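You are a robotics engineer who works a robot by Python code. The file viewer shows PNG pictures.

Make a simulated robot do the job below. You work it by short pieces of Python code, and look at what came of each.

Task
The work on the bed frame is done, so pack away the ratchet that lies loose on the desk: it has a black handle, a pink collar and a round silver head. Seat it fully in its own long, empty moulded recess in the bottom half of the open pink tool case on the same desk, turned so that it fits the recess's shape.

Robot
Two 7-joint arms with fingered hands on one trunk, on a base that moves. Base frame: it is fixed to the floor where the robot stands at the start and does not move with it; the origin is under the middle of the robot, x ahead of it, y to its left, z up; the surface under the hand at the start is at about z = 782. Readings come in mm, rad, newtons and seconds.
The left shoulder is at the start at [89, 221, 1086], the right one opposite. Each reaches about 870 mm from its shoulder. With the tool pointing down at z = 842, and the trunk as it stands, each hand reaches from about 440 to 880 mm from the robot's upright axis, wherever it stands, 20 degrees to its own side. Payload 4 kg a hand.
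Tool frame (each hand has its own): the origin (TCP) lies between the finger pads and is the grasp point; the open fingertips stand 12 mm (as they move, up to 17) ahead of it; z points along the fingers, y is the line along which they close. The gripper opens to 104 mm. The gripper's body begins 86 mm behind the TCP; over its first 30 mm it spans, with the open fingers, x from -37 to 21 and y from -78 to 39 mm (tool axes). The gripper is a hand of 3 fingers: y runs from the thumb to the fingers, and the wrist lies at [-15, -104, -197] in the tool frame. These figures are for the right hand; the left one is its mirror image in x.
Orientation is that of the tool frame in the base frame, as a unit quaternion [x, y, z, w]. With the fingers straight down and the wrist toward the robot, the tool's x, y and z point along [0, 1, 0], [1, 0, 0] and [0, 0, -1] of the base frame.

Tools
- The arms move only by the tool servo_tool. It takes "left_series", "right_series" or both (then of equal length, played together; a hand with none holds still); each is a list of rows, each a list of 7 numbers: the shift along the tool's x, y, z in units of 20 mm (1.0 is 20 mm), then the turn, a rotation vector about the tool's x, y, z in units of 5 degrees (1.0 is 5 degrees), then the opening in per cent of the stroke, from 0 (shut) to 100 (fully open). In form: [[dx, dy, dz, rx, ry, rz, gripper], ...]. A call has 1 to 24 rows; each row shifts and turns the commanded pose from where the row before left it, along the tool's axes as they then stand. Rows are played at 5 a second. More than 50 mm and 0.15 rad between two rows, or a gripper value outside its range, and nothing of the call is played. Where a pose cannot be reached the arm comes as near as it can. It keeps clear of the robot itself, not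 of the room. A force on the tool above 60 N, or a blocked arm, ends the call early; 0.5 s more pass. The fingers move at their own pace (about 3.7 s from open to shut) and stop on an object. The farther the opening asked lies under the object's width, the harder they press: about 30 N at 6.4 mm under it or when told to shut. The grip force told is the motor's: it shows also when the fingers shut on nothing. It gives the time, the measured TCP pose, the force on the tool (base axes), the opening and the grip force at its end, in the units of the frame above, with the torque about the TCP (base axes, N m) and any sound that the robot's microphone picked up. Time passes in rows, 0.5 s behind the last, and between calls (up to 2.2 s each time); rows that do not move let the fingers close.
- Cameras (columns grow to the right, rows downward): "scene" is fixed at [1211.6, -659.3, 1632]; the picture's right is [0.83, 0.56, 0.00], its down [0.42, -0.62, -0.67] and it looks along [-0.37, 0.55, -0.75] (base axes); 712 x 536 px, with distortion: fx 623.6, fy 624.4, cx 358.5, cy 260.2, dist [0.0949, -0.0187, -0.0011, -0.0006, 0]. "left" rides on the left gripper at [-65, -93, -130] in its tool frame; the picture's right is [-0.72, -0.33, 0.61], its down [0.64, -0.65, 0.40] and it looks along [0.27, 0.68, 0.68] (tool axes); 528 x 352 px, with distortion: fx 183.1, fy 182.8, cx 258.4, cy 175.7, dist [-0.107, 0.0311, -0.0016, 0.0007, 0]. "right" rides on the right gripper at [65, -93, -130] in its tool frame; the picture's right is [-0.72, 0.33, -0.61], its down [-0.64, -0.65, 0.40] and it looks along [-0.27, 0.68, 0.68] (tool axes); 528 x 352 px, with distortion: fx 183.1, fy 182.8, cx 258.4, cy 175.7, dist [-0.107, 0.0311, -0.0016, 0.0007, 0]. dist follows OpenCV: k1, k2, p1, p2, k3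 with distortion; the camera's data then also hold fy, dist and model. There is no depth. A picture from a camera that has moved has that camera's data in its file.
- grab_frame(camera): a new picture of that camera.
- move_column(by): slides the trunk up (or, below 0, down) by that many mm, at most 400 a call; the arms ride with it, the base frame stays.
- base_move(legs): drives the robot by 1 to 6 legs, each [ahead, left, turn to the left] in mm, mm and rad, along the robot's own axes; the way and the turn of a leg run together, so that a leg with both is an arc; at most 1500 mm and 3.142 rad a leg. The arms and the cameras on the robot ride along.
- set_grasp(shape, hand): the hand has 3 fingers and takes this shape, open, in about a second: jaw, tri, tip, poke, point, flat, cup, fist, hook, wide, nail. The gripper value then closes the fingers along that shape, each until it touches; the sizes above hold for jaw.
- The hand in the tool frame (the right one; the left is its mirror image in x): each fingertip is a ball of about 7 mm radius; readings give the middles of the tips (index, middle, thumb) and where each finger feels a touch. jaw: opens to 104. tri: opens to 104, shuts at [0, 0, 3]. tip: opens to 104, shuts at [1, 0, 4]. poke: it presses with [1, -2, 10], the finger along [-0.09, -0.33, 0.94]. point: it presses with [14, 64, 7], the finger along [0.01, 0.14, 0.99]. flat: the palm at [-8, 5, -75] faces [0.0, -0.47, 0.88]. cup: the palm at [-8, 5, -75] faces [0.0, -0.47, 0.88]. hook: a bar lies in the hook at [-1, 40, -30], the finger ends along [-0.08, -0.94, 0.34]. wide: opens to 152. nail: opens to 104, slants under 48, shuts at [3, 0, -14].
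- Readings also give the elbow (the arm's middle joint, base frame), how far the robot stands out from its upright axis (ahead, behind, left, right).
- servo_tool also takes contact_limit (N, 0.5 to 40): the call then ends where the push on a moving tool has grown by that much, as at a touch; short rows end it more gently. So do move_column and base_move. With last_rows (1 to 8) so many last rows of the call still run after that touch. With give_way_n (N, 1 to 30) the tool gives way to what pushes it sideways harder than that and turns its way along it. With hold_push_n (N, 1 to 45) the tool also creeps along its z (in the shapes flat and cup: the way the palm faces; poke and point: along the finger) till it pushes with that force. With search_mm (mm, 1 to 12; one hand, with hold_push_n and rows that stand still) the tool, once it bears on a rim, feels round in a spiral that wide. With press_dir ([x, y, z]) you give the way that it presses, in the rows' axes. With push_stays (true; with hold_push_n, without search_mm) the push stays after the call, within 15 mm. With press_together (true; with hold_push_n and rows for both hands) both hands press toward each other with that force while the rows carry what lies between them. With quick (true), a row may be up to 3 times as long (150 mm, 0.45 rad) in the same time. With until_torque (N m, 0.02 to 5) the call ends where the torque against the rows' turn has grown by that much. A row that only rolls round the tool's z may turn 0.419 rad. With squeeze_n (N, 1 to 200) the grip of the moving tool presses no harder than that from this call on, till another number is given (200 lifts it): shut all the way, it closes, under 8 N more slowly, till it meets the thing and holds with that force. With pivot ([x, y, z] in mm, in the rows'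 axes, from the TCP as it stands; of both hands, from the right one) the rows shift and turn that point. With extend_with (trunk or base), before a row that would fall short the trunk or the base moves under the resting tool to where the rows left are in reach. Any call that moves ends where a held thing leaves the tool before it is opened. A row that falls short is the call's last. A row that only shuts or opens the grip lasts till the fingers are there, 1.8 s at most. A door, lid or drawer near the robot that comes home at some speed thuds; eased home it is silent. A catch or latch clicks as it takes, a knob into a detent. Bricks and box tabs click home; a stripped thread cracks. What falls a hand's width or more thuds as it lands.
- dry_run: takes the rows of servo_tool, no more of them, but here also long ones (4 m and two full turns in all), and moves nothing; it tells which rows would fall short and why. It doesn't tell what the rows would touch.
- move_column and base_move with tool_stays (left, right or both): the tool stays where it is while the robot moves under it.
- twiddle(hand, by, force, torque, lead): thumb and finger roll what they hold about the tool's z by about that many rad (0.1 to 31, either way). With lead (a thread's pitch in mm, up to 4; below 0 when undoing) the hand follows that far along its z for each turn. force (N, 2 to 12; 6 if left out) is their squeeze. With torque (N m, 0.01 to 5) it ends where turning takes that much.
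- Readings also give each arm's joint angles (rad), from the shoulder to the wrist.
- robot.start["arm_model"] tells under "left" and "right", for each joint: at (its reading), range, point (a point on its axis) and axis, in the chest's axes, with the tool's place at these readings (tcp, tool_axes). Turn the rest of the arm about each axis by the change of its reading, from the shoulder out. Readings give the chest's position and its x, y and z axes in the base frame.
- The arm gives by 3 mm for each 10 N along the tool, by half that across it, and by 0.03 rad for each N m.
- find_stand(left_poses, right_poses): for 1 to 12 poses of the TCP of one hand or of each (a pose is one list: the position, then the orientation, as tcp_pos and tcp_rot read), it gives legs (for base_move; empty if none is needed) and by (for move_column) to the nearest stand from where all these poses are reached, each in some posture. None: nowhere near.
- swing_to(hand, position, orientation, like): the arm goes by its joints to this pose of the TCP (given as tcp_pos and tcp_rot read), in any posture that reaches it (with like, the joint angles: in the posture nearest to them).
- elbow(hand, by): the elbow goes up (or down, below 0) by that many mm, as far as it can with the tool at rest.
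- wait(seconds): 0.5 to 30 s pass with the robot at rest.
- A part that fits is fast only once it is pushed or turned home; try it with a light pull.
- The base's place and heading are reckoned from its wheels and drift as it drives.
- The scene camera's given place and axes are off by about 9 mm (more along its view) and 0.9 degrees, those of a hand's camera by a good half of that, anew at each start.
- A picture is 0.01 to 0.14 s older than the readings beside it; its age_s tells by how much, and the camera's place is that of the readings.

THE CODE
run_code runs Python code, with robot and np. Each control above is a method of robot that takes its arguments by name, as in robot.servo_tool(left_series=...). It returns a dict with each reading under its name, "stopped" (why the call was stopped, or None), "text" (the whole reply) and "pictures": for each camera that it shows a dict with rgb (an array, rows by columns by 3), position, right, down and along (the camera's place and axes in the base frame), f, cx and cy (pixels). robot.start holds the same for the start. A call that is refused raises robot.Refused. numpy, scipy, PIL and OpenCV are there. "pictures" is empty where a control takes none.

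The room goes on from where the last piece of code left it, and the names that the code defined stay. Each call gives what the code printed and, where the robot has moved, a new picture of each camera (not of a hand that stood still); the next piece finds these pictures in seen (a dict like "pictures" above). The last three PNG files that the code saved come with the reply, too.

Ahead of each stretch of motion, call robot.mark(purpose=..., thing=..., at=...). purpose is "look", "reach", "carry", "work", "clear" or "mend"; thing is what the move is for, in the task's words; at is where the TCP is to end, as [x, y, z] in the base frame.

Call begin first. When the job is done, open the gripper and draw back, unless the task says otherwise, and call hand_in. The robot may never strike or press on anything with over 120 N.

Request:
begin()

```text
The code runs in /workdir/runs/start0.
clock: 0.0
left_tcp_pos: [503.6, 80.2, 1002.1]
left_tcp_rot: [0.707, 0.707, 0.0, -0.001]
left_contact_force: [0.0, -0.8, -0.2]
left_torque: [0.0, 0.0, 0.0]
left_finger_gap: 103.7
left_gripper_force: 0.1
left_shape: jaw
left_fingertips: [[-6.4, 58.4, 3.0], [11.3, 59.1, 3.3], [-0.1, -58.8, 1.7]]
left_joint angles: [1.155, 0.74, -0.592, 2.169, 0.948, -2.012, 1.223]
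left_elbow: [371.4, 363.7, 1028.8]
right_tcp_pos: [483.1, -330.5, 964.9]
right_tcp_rot: [0.706, 0.708, -0.001, 0.0]
right_contact_force: [0.1, -0.5, 0.4]
right_torque: [-0.01, 0.01, 0.01]
right_finger_gap: 103.4
right_gripper_force: 0.1
right_shape: jaw
right_fingertips: [[6.0, 58.1, 2.7], [-11.1, 58.8, 4.2], [0.3, -59.1, 1.4]]
right_joint angles: [0.33, 1.719, -0.096, 2.234, 1.375, -1.178, 0.815]
right_elbow: [124.1, -538.1, 1131.7]
trunk travel left (down, up): [-489.0, 451.0]
robot x, y, heading: [2.2, -0.1, -0.001]
stands out: [580.0, 305.0, 440.0, 613.0]
chest position: [2.7, -1.1, 1072.4]
chest axes: [[1.0, 0.0, -0.0022], [0.0, 1.0, 0.0011], [0.0022, -0.0011, 1.0]]
at 0 s; pictures: scene, right, left
```

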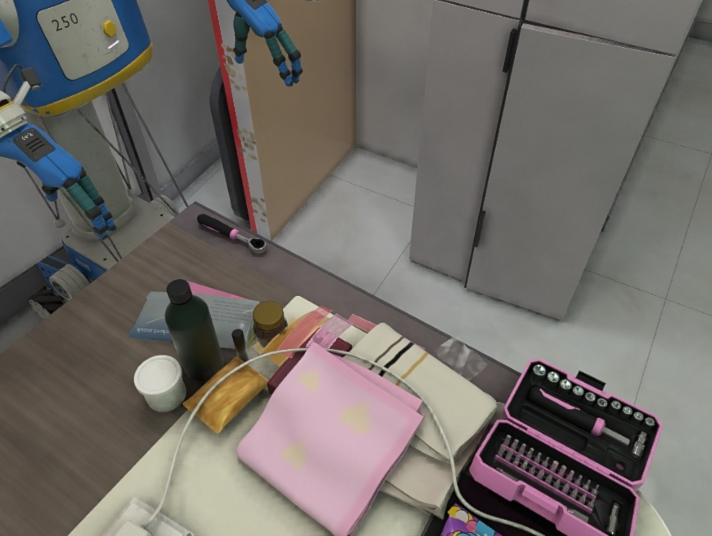

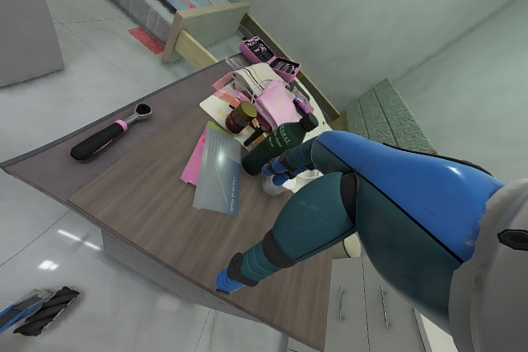

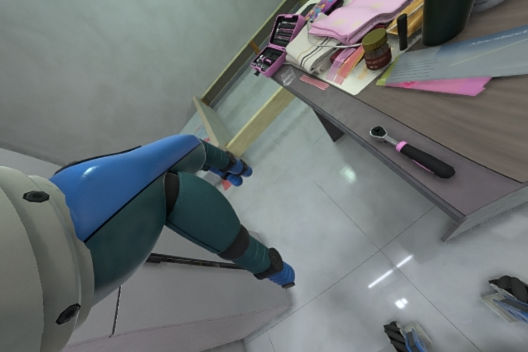

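```python
import cv2, json
from PIL import Image
S=robot.start
print({k:v for k,v in S.items() if k not in('pictures','text')})
P=S['pictures']
for c in P: print(c,{k:v for k,v in P[c].items() if k!='rgb'})
def crop(p,box,s,name):
    im=Image.fromarray(p['rgb']).crop(box); im=im.resize((im.width*s,im.height*s),Image.BICUBIC); im.save(name)
crop(P['scene'],(450,340,690,536),5,'a.png')
crop(P['scene'],(170,185,290,275),8,'b.png')
```

```text
{'stopped': None, 'clock': 0.0, 'left_tcp_pos': [503.6, 80.2, 1002.1], 'left_tcp_rot': [0.707, 0.707, 0.0, -0.001], 'left_contact_force': [0.0, -0.8, -0.2], 'left_torque': [0.0, 0.0, 0.0], 'left_finger_gap': 103.7, 'left_gripper_force': 0.1, 'left_shape': 'jaw', 'left_fingertips': [[-6.4, 58.4, 3.0], [11.3, 59.1, 3.3], [-0.1, -58.8, 1.7]], 'left_joint angles': [1.155, 0.74, -0.592, 2.169, 0.948, -2.012, 1.223], 'left_elbow': [371.4, 363.7, 1028.8], 'right_tcp_pos': [483.1, -330.5, 964.9], 'right_tcp_rot': [0.706, 0.708, -0.001, 0.0], 'right_contact_force': [0.1, -0.5, 0.4], 'right_torque': [-0.01, 0.01, 0.01], 'right_finger_gap': 103.4, 'right_gripper_force': 0.1, 'right_shape': 'jaw', 'right_fingertips': [[6.0, 58.1, 2.7], [-11.1, 58.8, 4.2], [0.3, -59.1, 1.4]], 'right_joint angles': [0.33, 1.719, -0.096, 2.234, 1.375, -1.178, 0.815], 'right_elbow': [124.1, -538.1, 1131.7], 'trunk travel left (down, up)': [-489.0, 451.0], 'robot x, y, heading': [2.2, -0.1, -0.001], 'stands out': [580.0, 305.0, 440.0, 613.0], 'chest position': [2.7, -1.1, 1072.4], 'chest axes': [[1.0, 0.0, -0.0022], [0.0, 1.0, 0.0011], [0.0022, -0.0011, 1.0]], 'arm_model': {'left': {'at': [1.15628, 0.73985, -0.59132, 2.17032, 0.94754, -2.01289, 1.22295], 'range': [[-1.15192, 2.96706], [-0.40143, 2.56563], [-2.56563, 2.56563], [0.03491, 2.51327], [-2.86234, 2.86234],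 [-2.00713, 2.00713], [-3.00197, 3.00197]], 'point': [[67.6, 156.2, 0.8], [86.5, 222.6, 12.6], [166.1, 271.9, -8.6], [368.2, 366.8, -43.5], [396.7, 281.0, 13.3], [393.9, 96.2, 128.0], [427.1, 96.2, 84.2]], 'axis': [[0.0007, -0.9557, -0.2945], [0.4008, -0.2695, 0.8756], [-0.8287, -0.5142, 0.2211], [0.1009, -0.5258, -0.8446], [0.013, 0.8496, -0.5273], [-0.7489, -0.3411, -0.5682], [-0.6045, 0.0002, 0.7966]], 'slides': [False, False, False, False, False, False, False], 'tcp': [499.0, 81.0, -68.9], 'tool_axes': [[-0.0002, 1.0, -0.0003], [1.0, 0.0002, 0.0033], [0.0033, -0.0003, -1.0]]}, 'right': {'at': [0.33004, 1.71845, -0.09599, 2.23437, 1.37532, -1.17845, 0.81472], 'range': [[-1.15192, 2.96706], [-0.40143, 2.56563], [-2.56563, 2.56563], [0.03491, 2.51327], [-2.86234, 2.86234], [-2.00713, 2.00713], [-3.00197, 3.00197]], 'point': [[67.6, -153.8, 1.2], [74.3, -223.5, 2.3], [79.0, -318.2, 17.3], [119.1, -536.7, 58.9], [213.6, -489.5, 74.6], [373.6, -343.1, 91.4], [406.8, -343.1, 47.6]], 'axis': [[-0.0007, -0.955, 0.2966], [-0.9453, -0.0961, -0.3116], [0.0489, -0.9865, 0.1561], [-0.2303, 0.1409, 0.9629], [0.7356, 0.673, 0.0774], [0.5802, -0.6849, 0.4408], [0.6043, -0.0008, -0.7967]], 'slides': [False, False, False, False, False, False, False], 'tcp': [478.7, -328.2, -105.5], 'tool_axes': [[-0.0009, 1.0, -0.0017], [1.0, 0.0009, 0.0031], [0.0031, -0.0017, -1.0]]}}}
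scene {'position': array([1211.6, -659.3, 1632. ]), 'right': array([0.8301, 0.5576, 0.    ]), 'down': array([ 0.4162, -0.6197, -0.6654]), 'along': array([-0.371 ,  0.5523, -0.7465]), 'f': 623.6, 'cx': 358.5, 'cy': 260.2, 'fy': 624.4, 'dist': array([ 0.0949, -0.0187, -0.0011, -0.0006,  0.    ]), 'model': 'radial', 'age_s': 0.072}
right {'position': array([ 391.6, -265.8, 1093.5]), 'right': array([ 0.3289, -0.7188,  0.6125]), 'down': array([-0.6518, -0.6422, -0.4035]), 'along': array([ 0.6834, -0.2665, -0.6797]), 'f': 183.1, 'cx': 258.4, 'cy': 175.7, 'fy': 182.8, 'dist': array([-0.107 ,  0.0311, -0.0016,  0.0007,  0.    ]), 'model': 'radial', 'age_s': 0.021}
left {'position': array([ 410.8,   12.6, 1131.1]), 'right': array([-0.3257, -0.7176, -0.6156]), 'down': array([-0.6533,  0.6414, -0.4023]), 'along': array([ 0.6835,  0.2711, -0.6777]), 'f': 183.1, 'cx': 258.4, 'cy': 175.7, 'fy': 182.8, 'dist': array([-0.107 ,  0.0311, -0.0016,  0.0007,  0.    ]), 'model': 'radial', 'age_s': 0.043}
at 0 s; pictures: a.png, b.png
```

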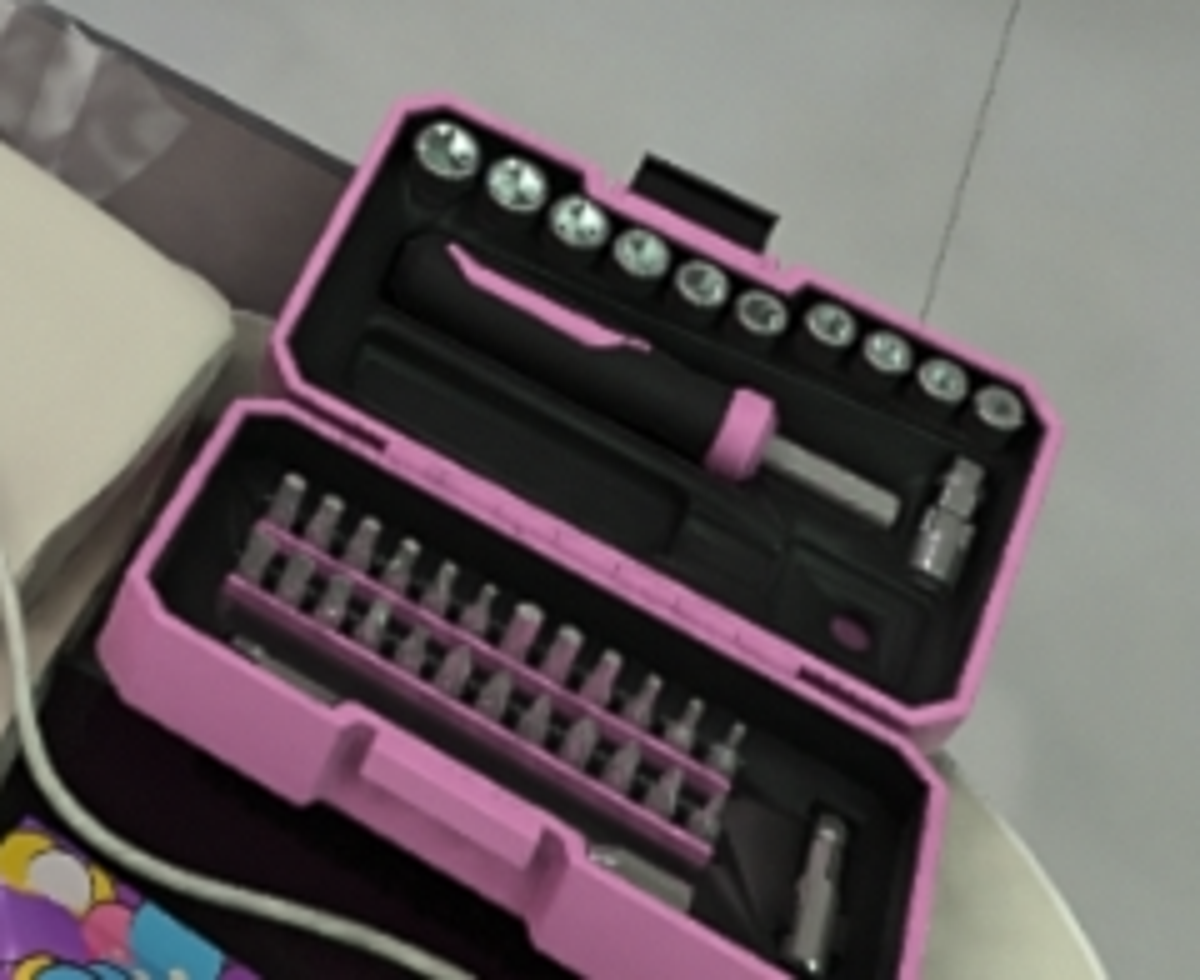

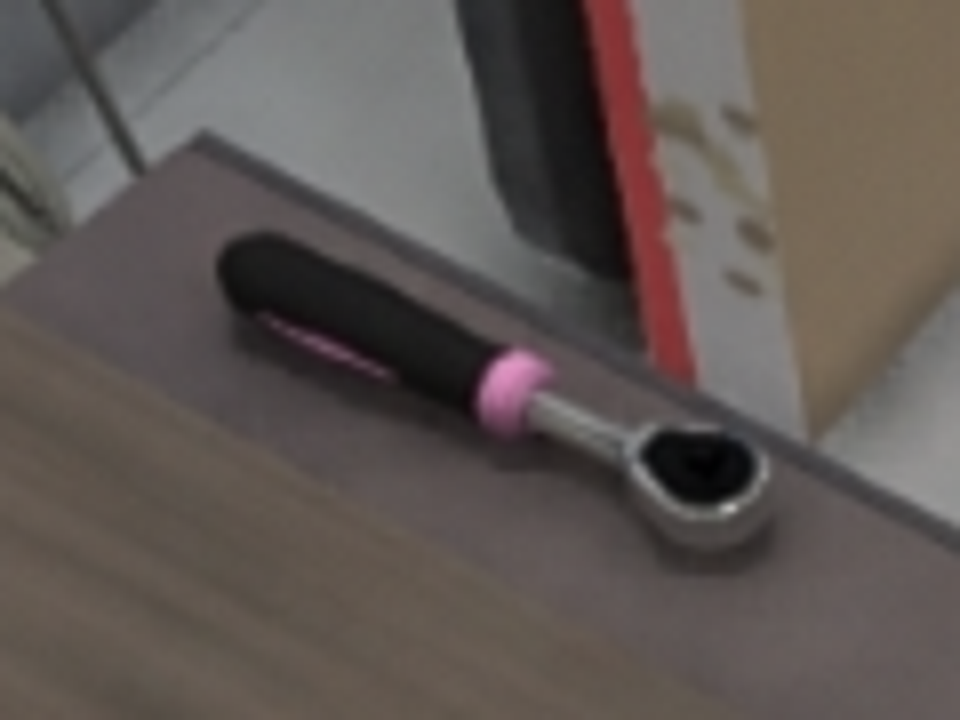

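```python
def ray(p,uv):
    K=np.array([[p['f'],0,p['cx']],[0,p['fy'],p['cy']],[0,0,1]])
    n=cv2.undistortPointsIter(np.array([[uv]],float),K,np.array(p['dist']),None,None,(cv2.TERM_CRITERIA_COUNT|cv2.TERM_CRITERIA_EPS,100,1e-9))[0,0]
    d=p['right']*n[0]+p['down']*n[1]+p['along']
    return np.array(p['position']),d/np.linalg.norm(d)
def onz(p,uv,z):
    o,d=ray(p,uv); return o+d*(z-o[2])/d[2]
def tri(obs):
    A=np.zeros((3,3));b=np.zeros(3);R=[]
    for p,uv in obs:
        o,d=ray(p,uv);M=np.eye(3)-np.outer(d,d);A+=M;b+=M@o;R.append((o,M))
    x=np.linalg.solve(A,b); return x.round(1),[round(float(np.linalg.norm(M@(x-o))),1) for o,M in R]
def proj(p,X):
    X=np.atleast_2d(X)-p['position']
    c=np.stack([X@p['right'],X@p['down'],X@p['along']],1)
    K=np.array([[p['f'],0,p['cx']],[0,p['fy'],p['cy']],[0,0,1]])
    return cv2.projectPoints(c,np.zeros(3),np.zeros(3),K,np.array(p['dist']))[0][:,0]
crop(P['right'],(55,85,175,175),8,'a.png')
crop(P['left'],(355,105,475,195),8,'b.png')
def cropg(p,box,s,name,g=0.5):
    a=(255*(p['rgb']/255.)**g).astype(np.uint8)
    im=Image.fromarray(a).crop(box); im=im.resize((im.width*s,im.height*s),Image.BICUBIC); im.save(name)
cropg(P['scene'],(495,350,670,500),7,'c.png')
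```

```text
at 0 s; pictures: a.png, b.png, c.png
```

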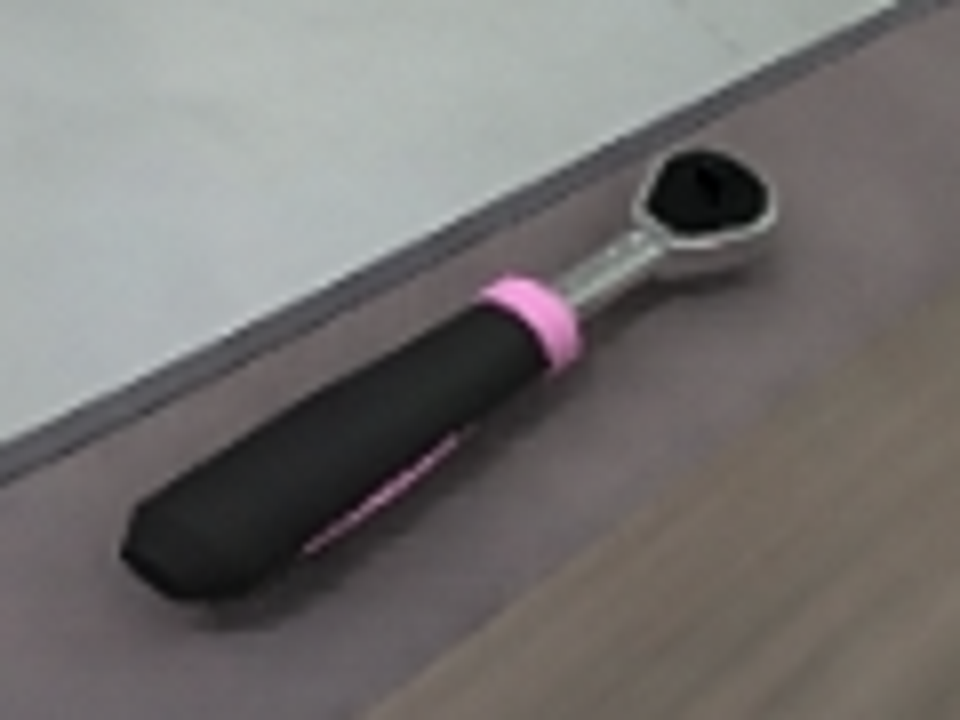

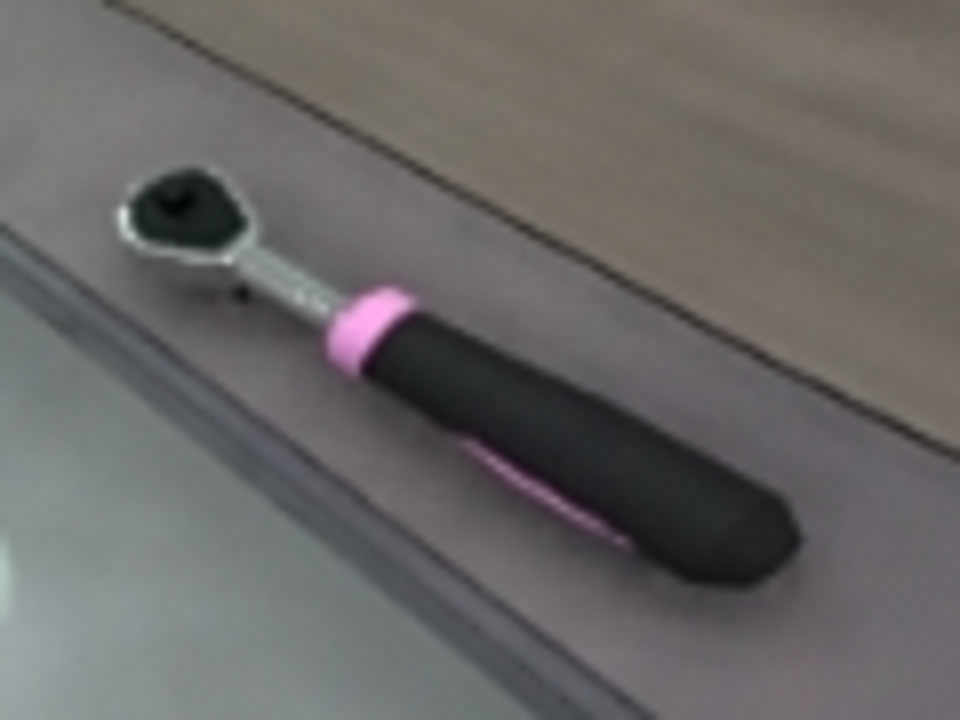

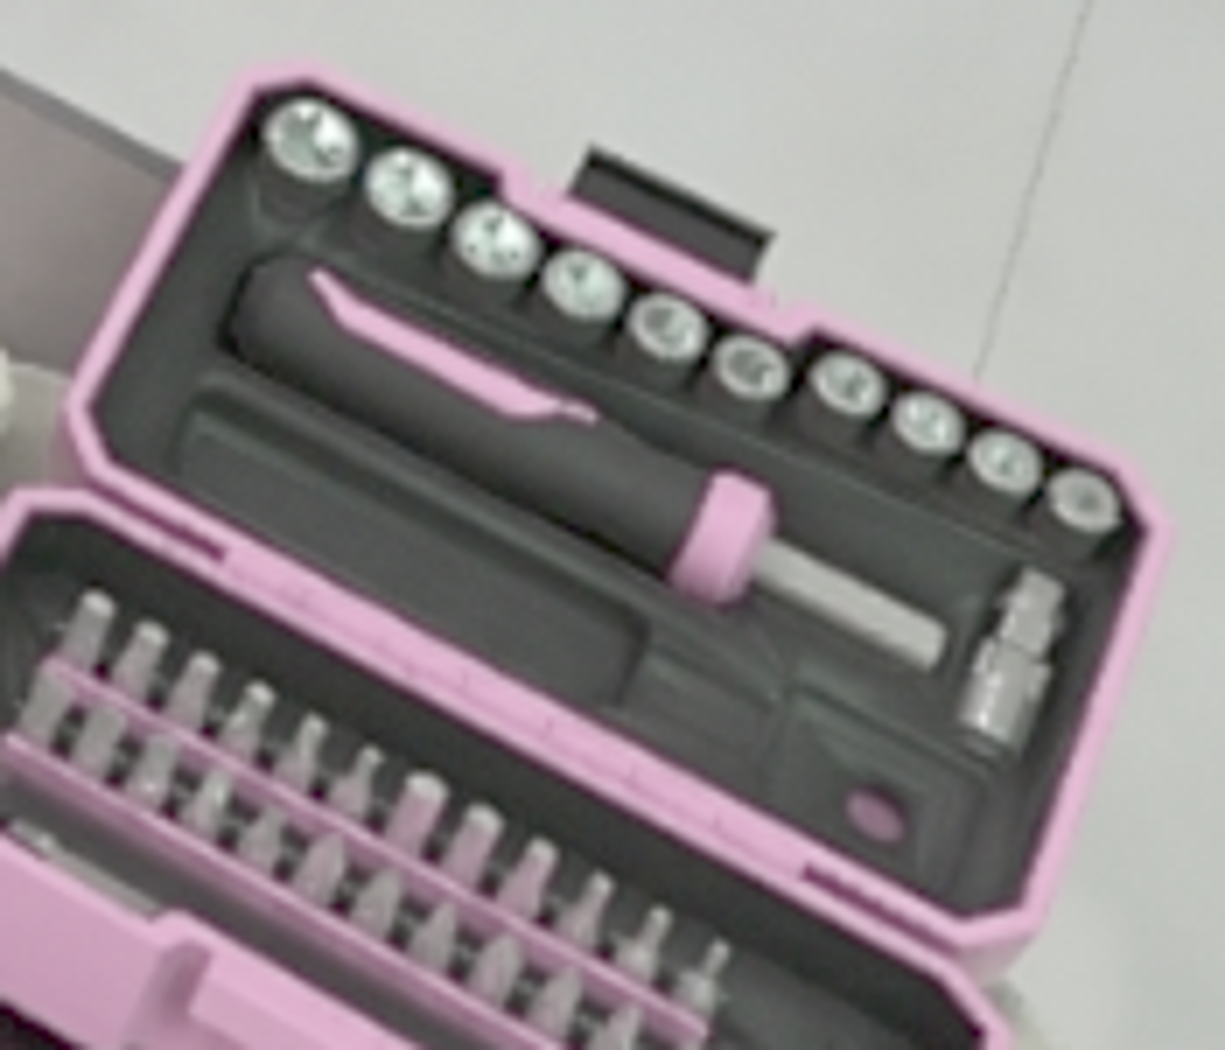

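```python
def c2(box,s,x,y): return (box[0]+(x+.5)/s-.5, box[1]+(y+.5)/s-.5)
bs=(170,185);br=(55,85);bl=(355,105)
for n,s,r,l in [('stub',(707,460),(708,178),(175,198)),('face',(698,465),(706,193),(190,210)),('collar',(515,390),(535,322),(370,328)),('butt',(228,268),(140,570),(785,560)),('neck',(628,447),(650,245),(245,255))]:
    o=[(P['scene'],c2(bs,8,*s)),(P['right'],c2(br,8,*r)),(P['left'],c2(bl,8,*l))]
    print(n,tri(o),tri(o[1:]))
print('corner',tri([(P['scene'],c2(bs,8,203,128)),(P['right'],(0,164))]),onz(P['scene'],c2(bs,8,203,128),782))
print('blackdot',onz(P['left'],c2(bl,8,241,293),784))
bc=(495,350)
for z in (790,810,830):
  print(z)
  for n,uv in [('hole',(877,815)),('rec end',(185,430)),('step',(632,660)),('c1',(270,60)),('c2',(1160,500)),('c3',(1000,945)),('c4',(65,440))]:
    print(n,onz(P['scene'],c2(bc,7,*uv),z).round(0))
crop(P['right'],(220,20,320,100),10,'a.png')
crop(P['left'],(235,0,335,90),10,'b.png')
crop(P['scene'],(0,0,712,536),2,'c.png')
```

```text
stub (array([ 622.4, -114.9,  801.5]), [3.7, 3.9, 1.0]) (array([ 624.4, -116.6,  797.5]), [1.5, 1.5])
face (array([ 620. , -115.9,  798.7]), [4.1, 4.0, 0.2]) (array([ 622.3, -117.8,  793.9]), [0.6, 0.6])
collar (array([ 568.4, -118.9,  795.2]), [4.2, 5.3, 1.8]) (array([ 572.4, -120.6,  786.9]), [1.2, 1.2])
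butt (array([ 483.6, -123.9,  794.4]), [2.7, 3.6, 2.0]) (array([ 484.3, -125.2,  790.5]), [2.1, 2.1])
neck (array([ 601.8, -117.3,  795.1]), [3.5, 4.8, 2.0]) (array([ 606.5, -118.6,  787.1]), [1.2, 1.2])
corner (array([435.5, -87.7, 783.1]), [5.9, 5.9]) [432.54573538 -79.92742005 782.        ]
blackdot [ 602.40932867 -112.25089221  784.        ]
790
hole [1302. -150.  790.]
rec end [1158. -150.  790.]
step [1252. -146.  790.]
c1 [1137.  -54.  790.]
c2 [1328.  -51.  790.]
c3 [1329. -162.  790.]
c4 [1139. -166.  790.]
810
hole [1300. -162.  810.]
rec end [1160. -162.  810.]
step [1251. -159.  810.]
c1 [1138.  -69.  810.]
c2 [1325.  -66.  810.]
c3 [1326. -174.  810.]
c4 [1140. -178.  810.]
830
hole [1298. -174.  830.]
rec end [1161. -174.  830.]
step [1250. -171.  830.]
c1 [1140.  -83.  830.]
c2 [1322.  -80.  830.]
c3 [1323. -186.  830.]
c4 [1142. -190.  830.]
at 0 s; pictures: a.png, b.png, c.png
```

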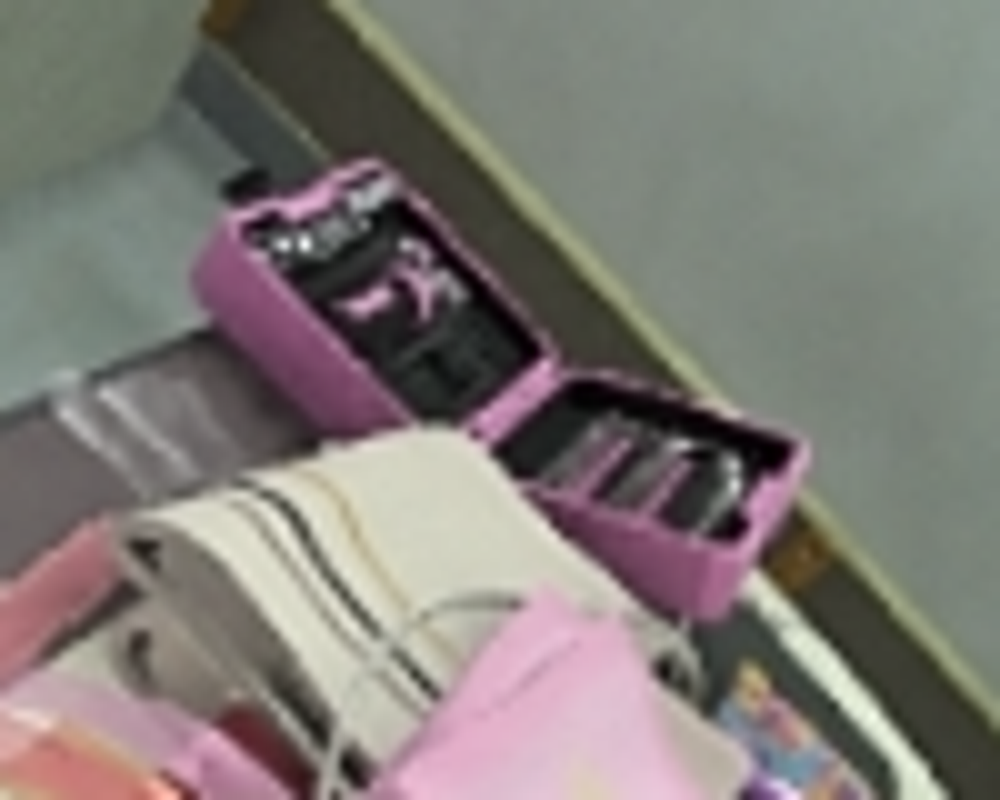

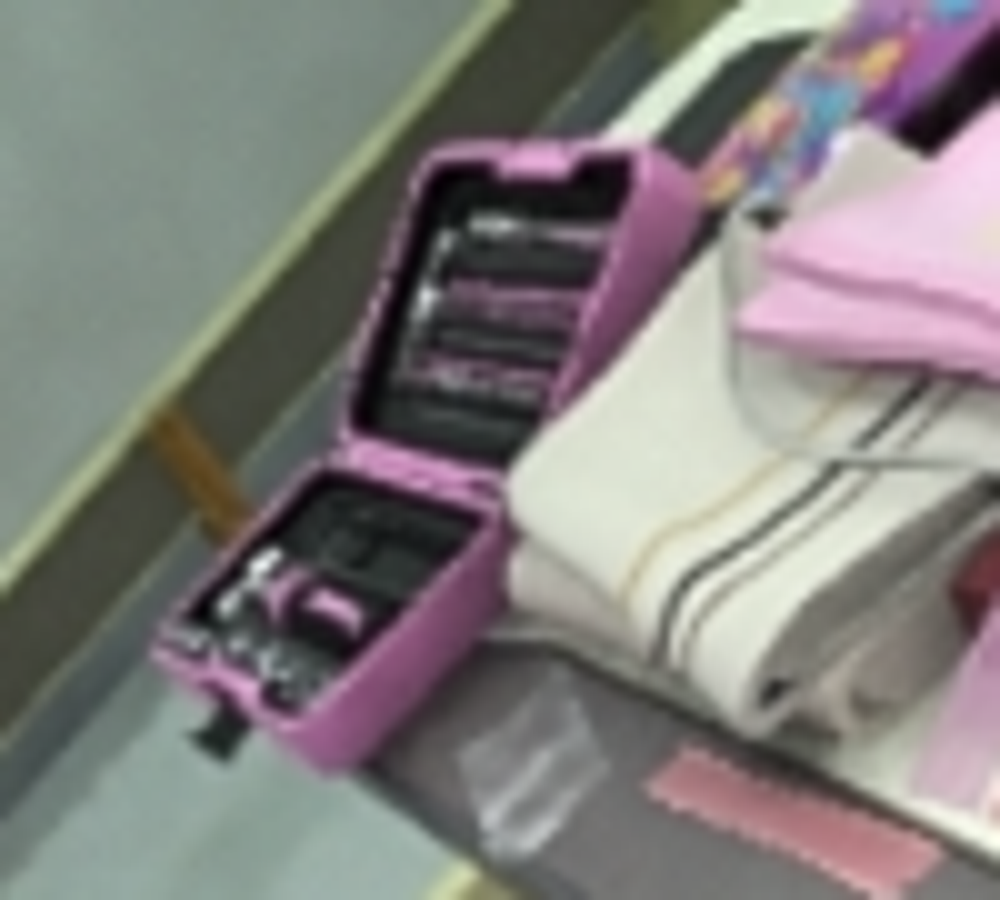

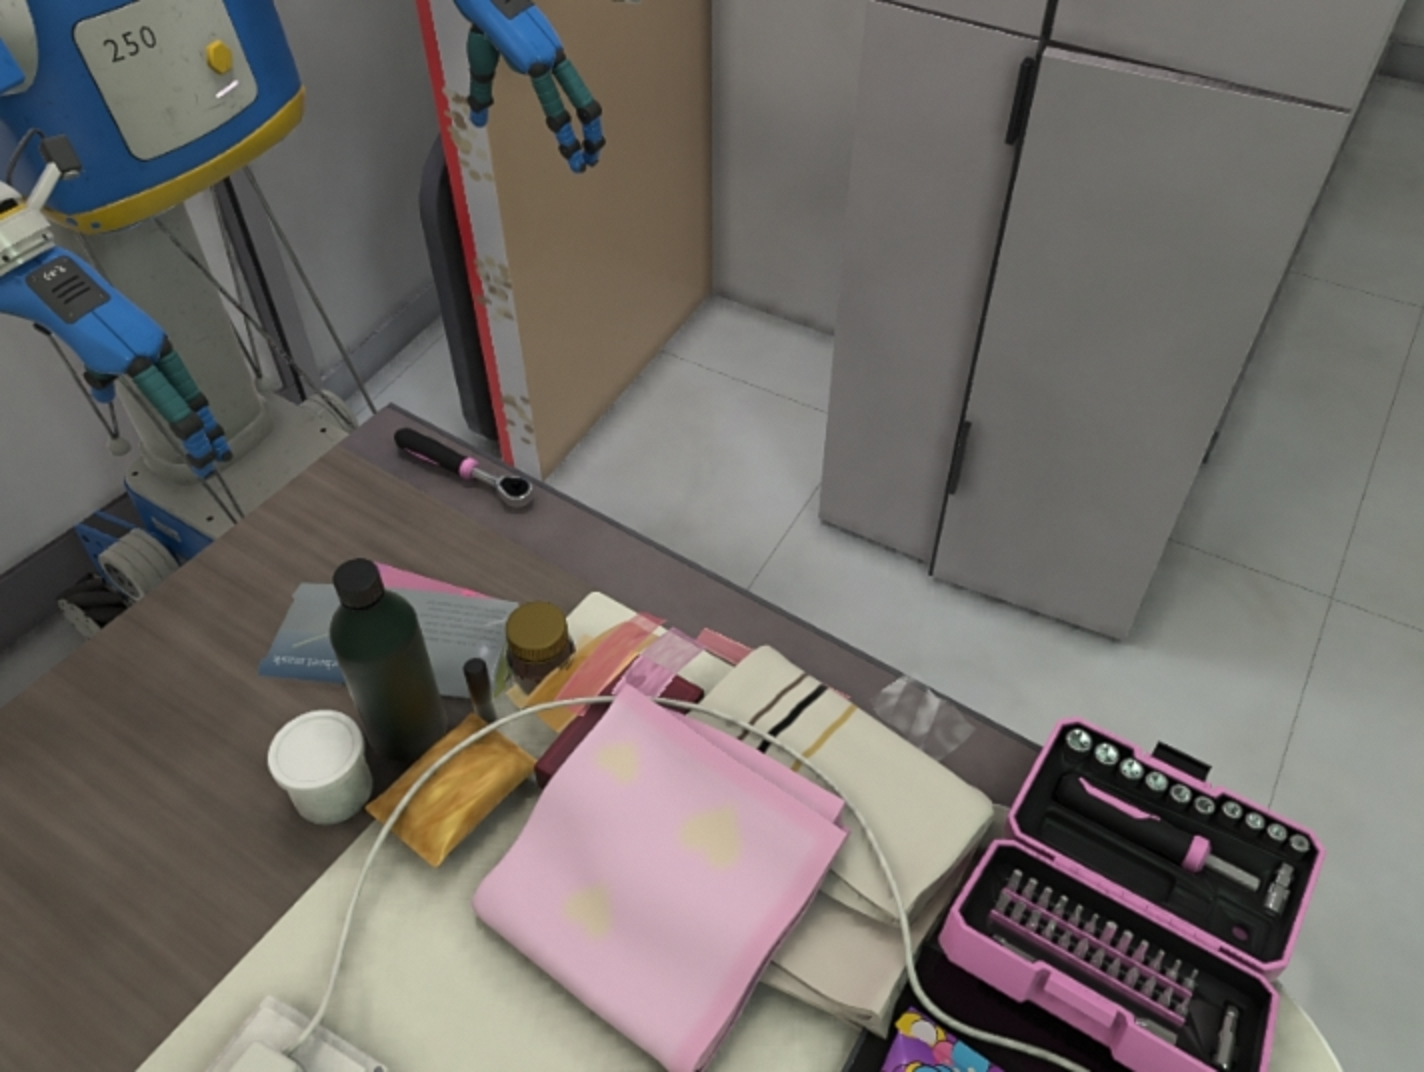

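```python
def avg(cam,n=8):
    L=[robot.grab_frame(camera=cam)['pictures'][cam] for i in range(n)]
    p=dict(L[-1]); p['rgb']=np.mean([l['rgb'].astype(float) for l in L],0); return p
def cropg(p,box,s,name,g=0.5,gain=1):
    a=np.clip(gain*(p['rgb']/255.)**g,0,1).astype(np.float32)[box[1]:box[3],box[0]:box[2]]
    a=cv2.resize(a,None,fx=s,fy=s,interpolation=cv2.INTER_LANCZOS4)
    Image.fromarray((np.clip(a,0,1)*255).astype(np.uint8)).save(name)
A0={c:avg(c,6) for c in ('scene','left','right')}
cropg(A0['scene'],(505,385,655,490),8,'a.png',0.8,3)
cropg(A0['left'],(362,118,402,153),20,'t1.png',0.5)
cropg(A0['right'],(120,95,160,130),20,'t2.png',0.5)
cropg(A0['scene'],(232,226,272,261),20,'t3.png',0.5)
Image.fromarray(np.hstack([np.array(Image.open(f't{i}.png')) for i in (1,2,3)])).resize((1800,525)).save('b.png')
import os
for i in (1,2,3): os.remove(f't{i}.png')
sc=A0['scene']
for n,uv in [('cab1',(410,260)),('cab2',(563,319)),('board near',(270,240)),('board far',(356,148)),('wall',(180,200)),('wall2',(5,330)),('cabside',(600,235))]:
    print(n,onz(sc,uv,0).round(0))
for n,uv in [('edge',(195,202)),('edge',(380,297)),('edge',(519,373)),('edge',(0,352))]:
    print(n,onz(sc,uv,782).round(0))
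br2=(220,20);bl2=(235,0)
for n,s,r,l in [('c1',(270,65),(228,212),(290,735)),('c2',(1150,495),(372,162),(155,648)),('c3',(1000,940),(556,358),(318,462)),('c4',(68,440),(450,445),(500,510))]:
    o=[(P['scene'],c2(bc,7,*s)),(P['right'],c2(br2,10,*r)),(P['left'],c2(bl2,10,*l))]
    print(n,tri(o))
print('lid',tri([(P['scene'],c2((450,340),5,135,595)),(P['right'],c2(br2,10,735,555)),(P['left'],c2(bl2,10,640,148))]))
```

```text
cab1 [550. 650.   0.]
cab2 [1085.  704.    0.]
board near [ 82. 451.   0.]
board far [  44. 1060.    0.]
wall [-333.  424.    0.]
wall2 [-349. -306.    0.]
cabside [1053. 1131.    0.]
edge [436. -83. 782.]
edge [868. -81. 782.]
edge [1129.  -86.  782.]
edge [ 429. -505.  782.]
c1 (array([1139.5,  -72.1,  815.3]), [1.4, 5.0, 4.4])
c2 (array([1321.9,  -67.2,  812.1]), [0.8, 4.4, 4.5])
c3 (array([1325.3, -177.8,  813.9]), [2.0, 3.9, 3.8])
c4 (array([1141.5, -184.3,  817. ]), [2.3, 4.7, 4.6])
lid (array([1144.4, -291.5,  869.2]), [1.0, 2.9, 2.6])
at 0 s; pictures: a.png, b.png
```

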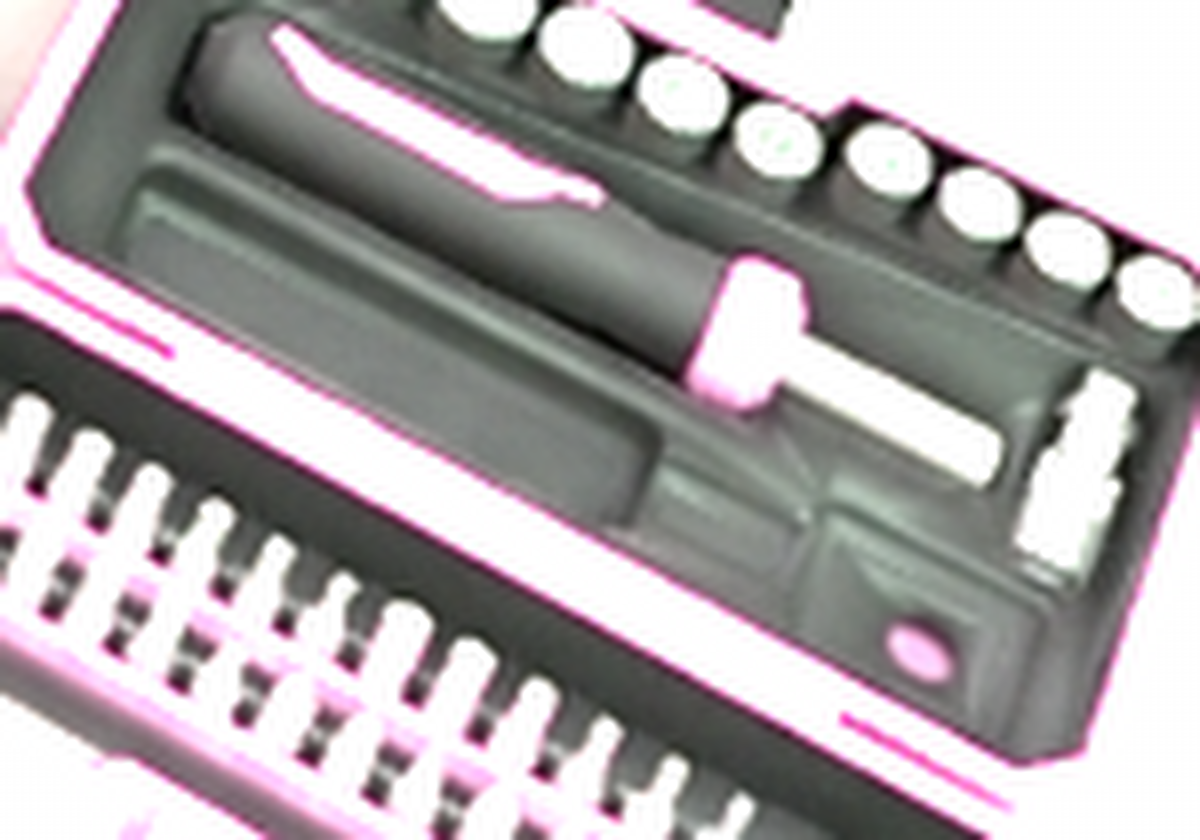

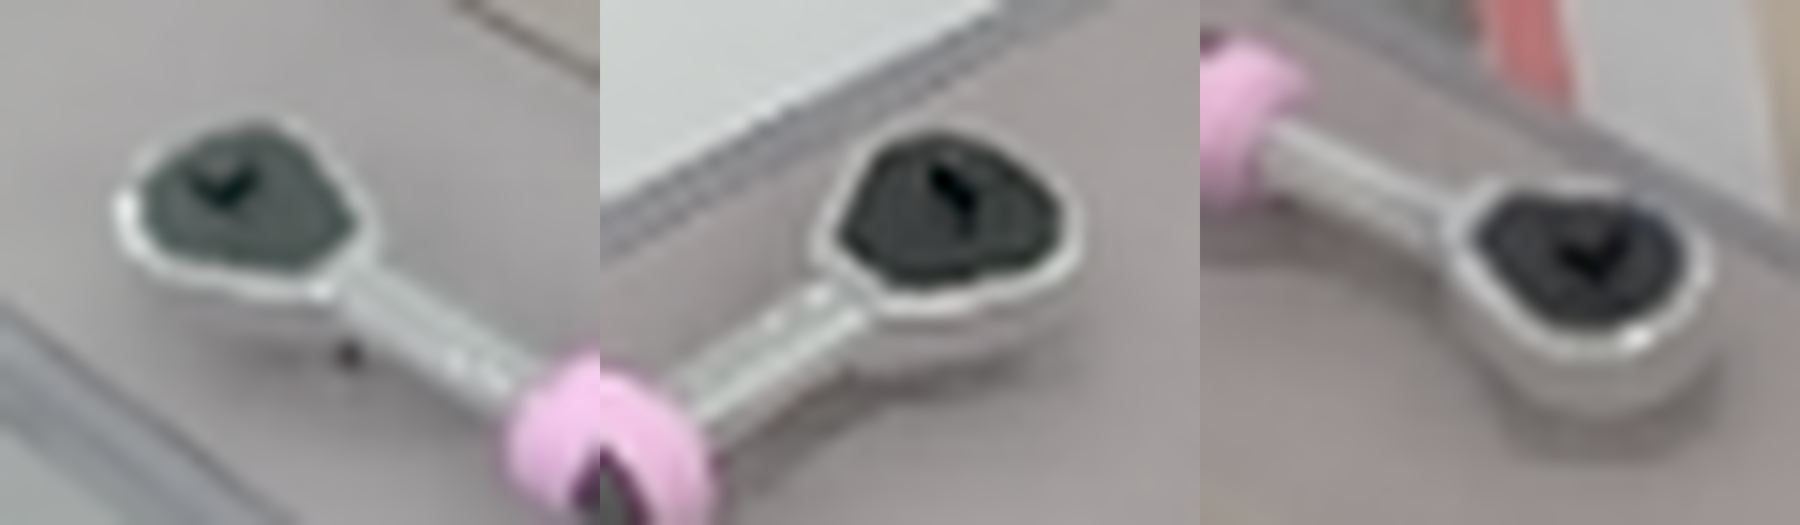

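```python
from scipy.spatial.transform import Rotation as Rot
def topview(p,x0,x1,y0,y1,z,s,g=0.7,gain=1,grid=100):
    xs=np.arange(x0,x1,1/s); ys=np.arange(y1,y0,-1/s)
    X,Y=np.meshgrid(xs,ys); W=np.stack([X.ravel(),Y.ravel(),np.full(X.size,z)],1)-p['position']
    c=np.stack([W@p['right'],W@p['down'],W@p['along']],1); a=c[:,0]/c[:,2]; b=c[:,1]/c[:,2]; r2=a*a+b*b
    k1,k2,p1,p2,_=p['dist']; d=1+k1*r2+k2*r2*r2
    u=p['f']*(a*d+2*p1*a*b+p2*(r2+2*a*a))+p['cx']; v=p['fy']*(b*d+p1*(r2+2*b*b)+2*p2*a*b)+p['cy']
    bad=(c[:,2]<=0)|(r2>(5 if p['f']<300 else 1)); u[bad]=-10
    im=cv2.remap(np.clip(gain*(p['rgb']/255.)**g,0,1).astype(np.float32),u.reshape(X.shape).astype(np.float32),v.reshape(X.shape).astype(np.float32),cv2.INTER_CUBIC)
    im=(np.clip(im,0,1)*255).astype(np.uint8); o=im.copy()
    if grid:
        for x in range(int(np.ceil(x0/grid))*grid,int(x1),grid):
            cv2.line(o,(int((x-x0)*s),0),(int((x-x0)*s),im.shape[0]),(255,255,0),1)
        for y in range(int(np.ceil(y0/grid))*grid,int(y1),grid):
            cv2.line(o,(0,int((y1-y)*s)),(im.shape[1],int((y1-y)*s)),(255,255,0),1)
        im=cv2.addWeighted(im,.75,o,.25,0)
        for x in range(int(np.ceil(x0/grid))*grid,int(x1),grid): cv2.putText(im,str(x),(int((x-x0)*s)+1,10),0,.33,(255,0,0),1)
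        for y in range(int(np.ceil(y0/grid))*grid,int(y1),grid): cv2.putText(im,str(y),(1,int((y1-y)*s)-1),0,.33,(255,0,0),1)
    return im
Image.fromarray(topview(A0['left'],-300,2100,-500,1100,0,.5)).save('a.png')
Image.fromarray(topview(A0['right'],-300,2100,-500,1100,0,.5)).save('b.png')
Image.fromarray(topview(A0['scene'],-500,1900,-500,1100,0,.5)).save('c.png')
def Rdown(yaw):  # tool y along heading yaw, z down
    y=np.array([np.cos(yaw),np.sin(yaw),0]);z=np.array([0,0,-1.]);return Rot.from_matrix(np.stack([np.cross(y,z),y,z],1))
for h in ('left','right'):
  for yw in (92,-88):
    for pos in ([555,-121,795],[1230,-165,820]):
        r=robot.find_stand(**{h+'_poses':[pos+list(Rdown(np.radians(yw)).as_quat())]})
        print(h,yw,pos,r['text'].replace('\n',' ')[:200])
```

```text
left 92 [555, -121, 795] legs: [[75.0, -150.0, 0.0]] by: 0.0
left 92 [1230, -165, 820] legs: [[675.0, 75.0, 0.0], [0.0, 0.0, -1.047]] by: 0.0
left -88 [555, -121, 795] legs: [[75.0, 0.0, 0.0]] by: 0.0
left -88 [1230, -165, 820] legs: [[825.0, 75.0, 0.0]] by: 0.0
right 92 [555, -121, 795] legs: [] by: 0.0
right 92 [1230, -165, 820] legs: [[675.0, 75.0, 0.0]] by: 0.0
right -88 [555, -121, 795] legs: [] by: 0.0
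right -88 [1230, -165, 820] legs: [[675.0, 75.0, 0.0]] by: 0.0
at 0 s; pictures: scene, a.png, b.png, c.png
```

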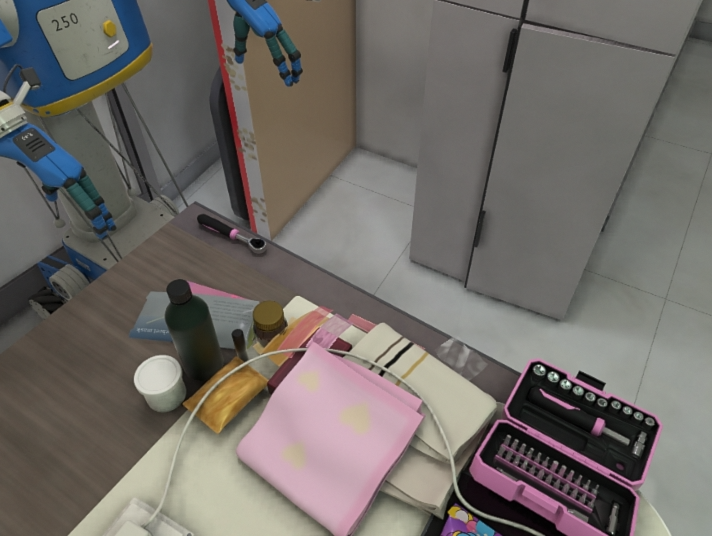

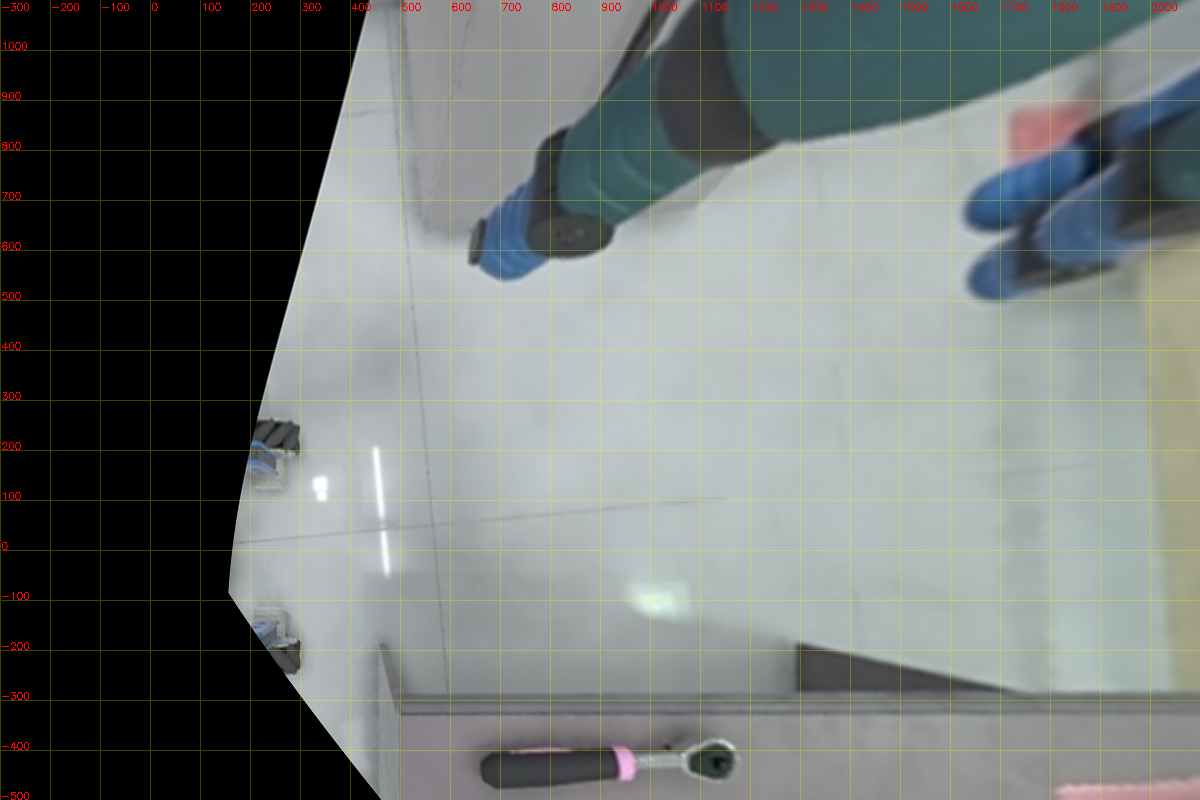

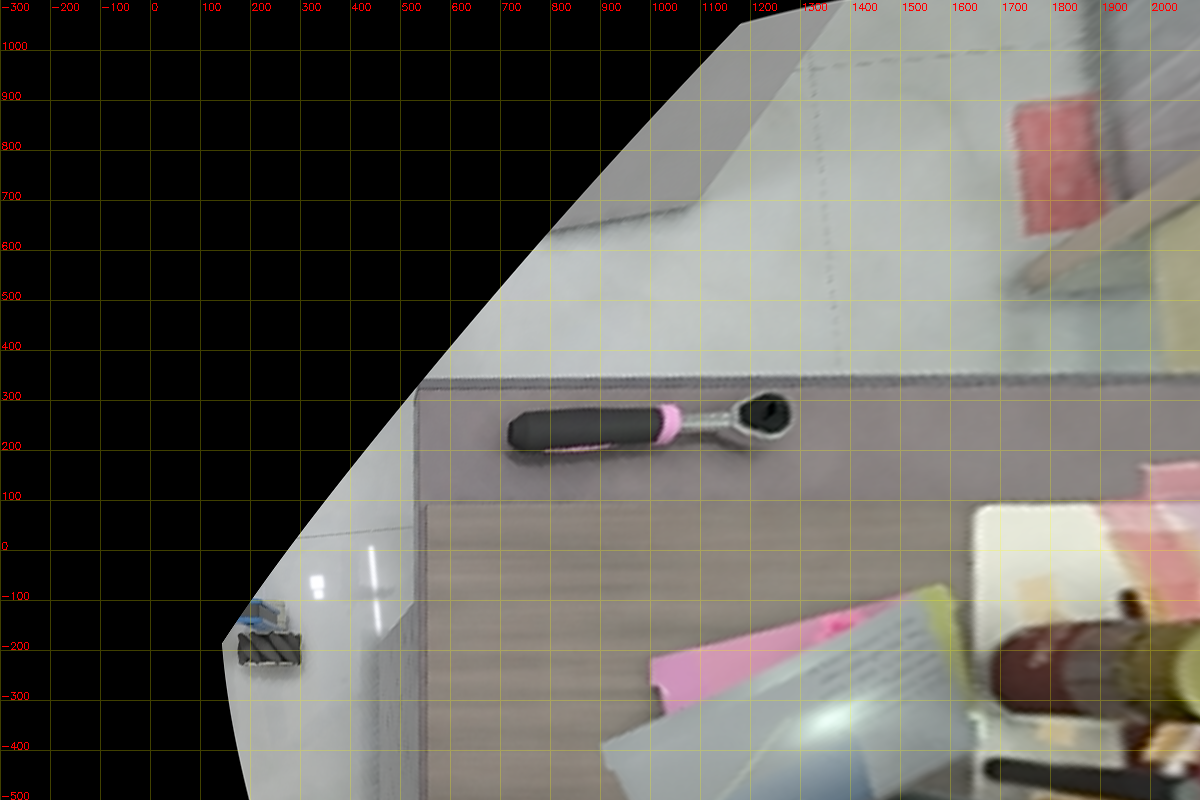

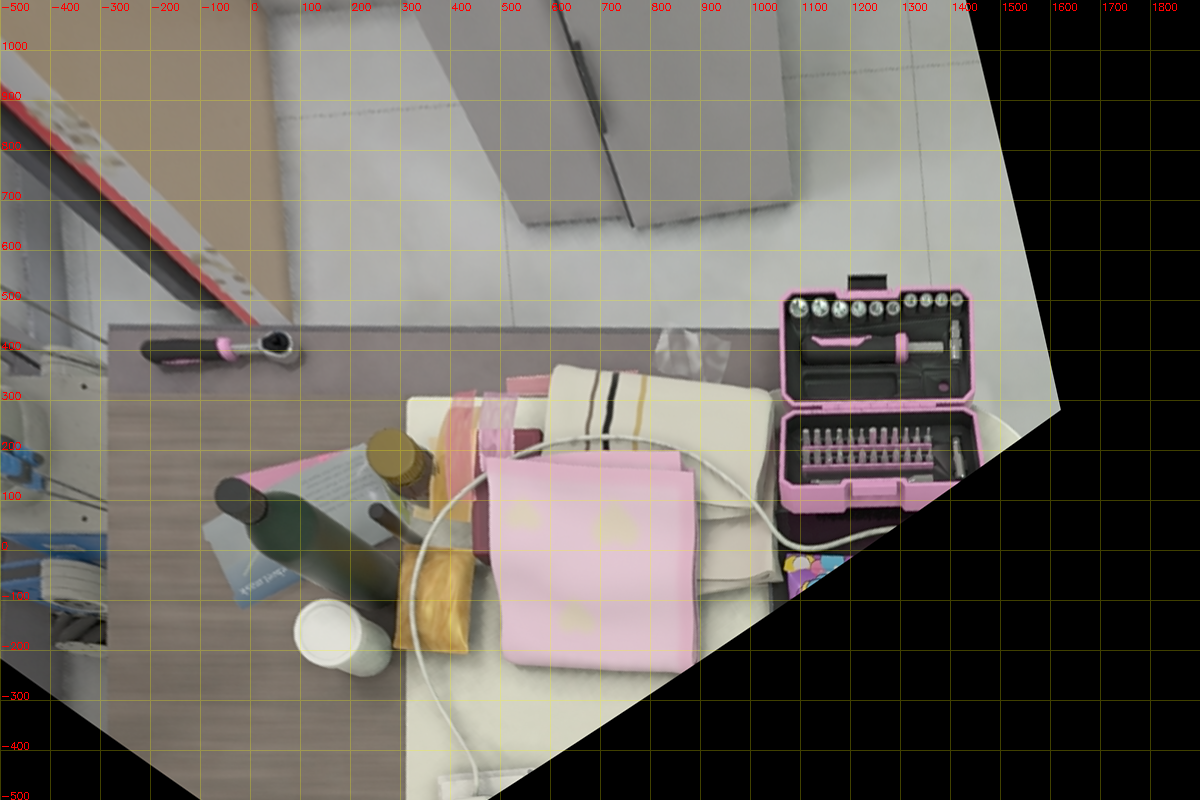

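```python
Image.fromarray(topview(A0['scene'],1130,1340,-200,-60,803,6,0.7,2,10)).save('a.png')
Image.fromarray(np.vstack([topview(A0[c],470,650,-145,-95,793,7,0.6,1,10) for c in ('scene','left','right')])).save('b.png')
print(onz(sc,(112,88),850),onz(sc,(112,88),800))
print('bottle',tri([(P['scene'],(178,288)),(P['right'],(313,119))]))
print('jar',tri([(P['scene'],(269,312)),(P['right'],(248,109)),(P['left'],(374,36))]))
# scene camera check on fingertips
def tips(r,h):
    R=Rot.from_quat(r[h+'_tcp_rot']);return R.apply(r[h+'_fingertips'])+r[h+'_tcp_pos']
im=cv2.resize(A0['scene']['rgb'].astype(np.uint8)[0:260,0:340],None,fx=4,fy=4,interpolation=cv2.INTER_CUBIC)
for h in ('left','right'):
    for u in proj(sc,tips(S,h)): cv2.circle(im,tuple(((u+.5)*4).astype(int)),16,(255,0,0),1)
Image.fromarray(im).save('c.png')
```

```text
[102.00605402  35.49857177 850.        ] [ 31.06014954  79.92303288 800.        ]
bottle (array([ 711.4, -353.9,  975.9]), [3.0, 3.0])
jar (array([ 771.1, -256.8,  857. ]), [4.4, 3.9, 1.3])
at 0 s; pictures: a.png, b.png, c.png
```

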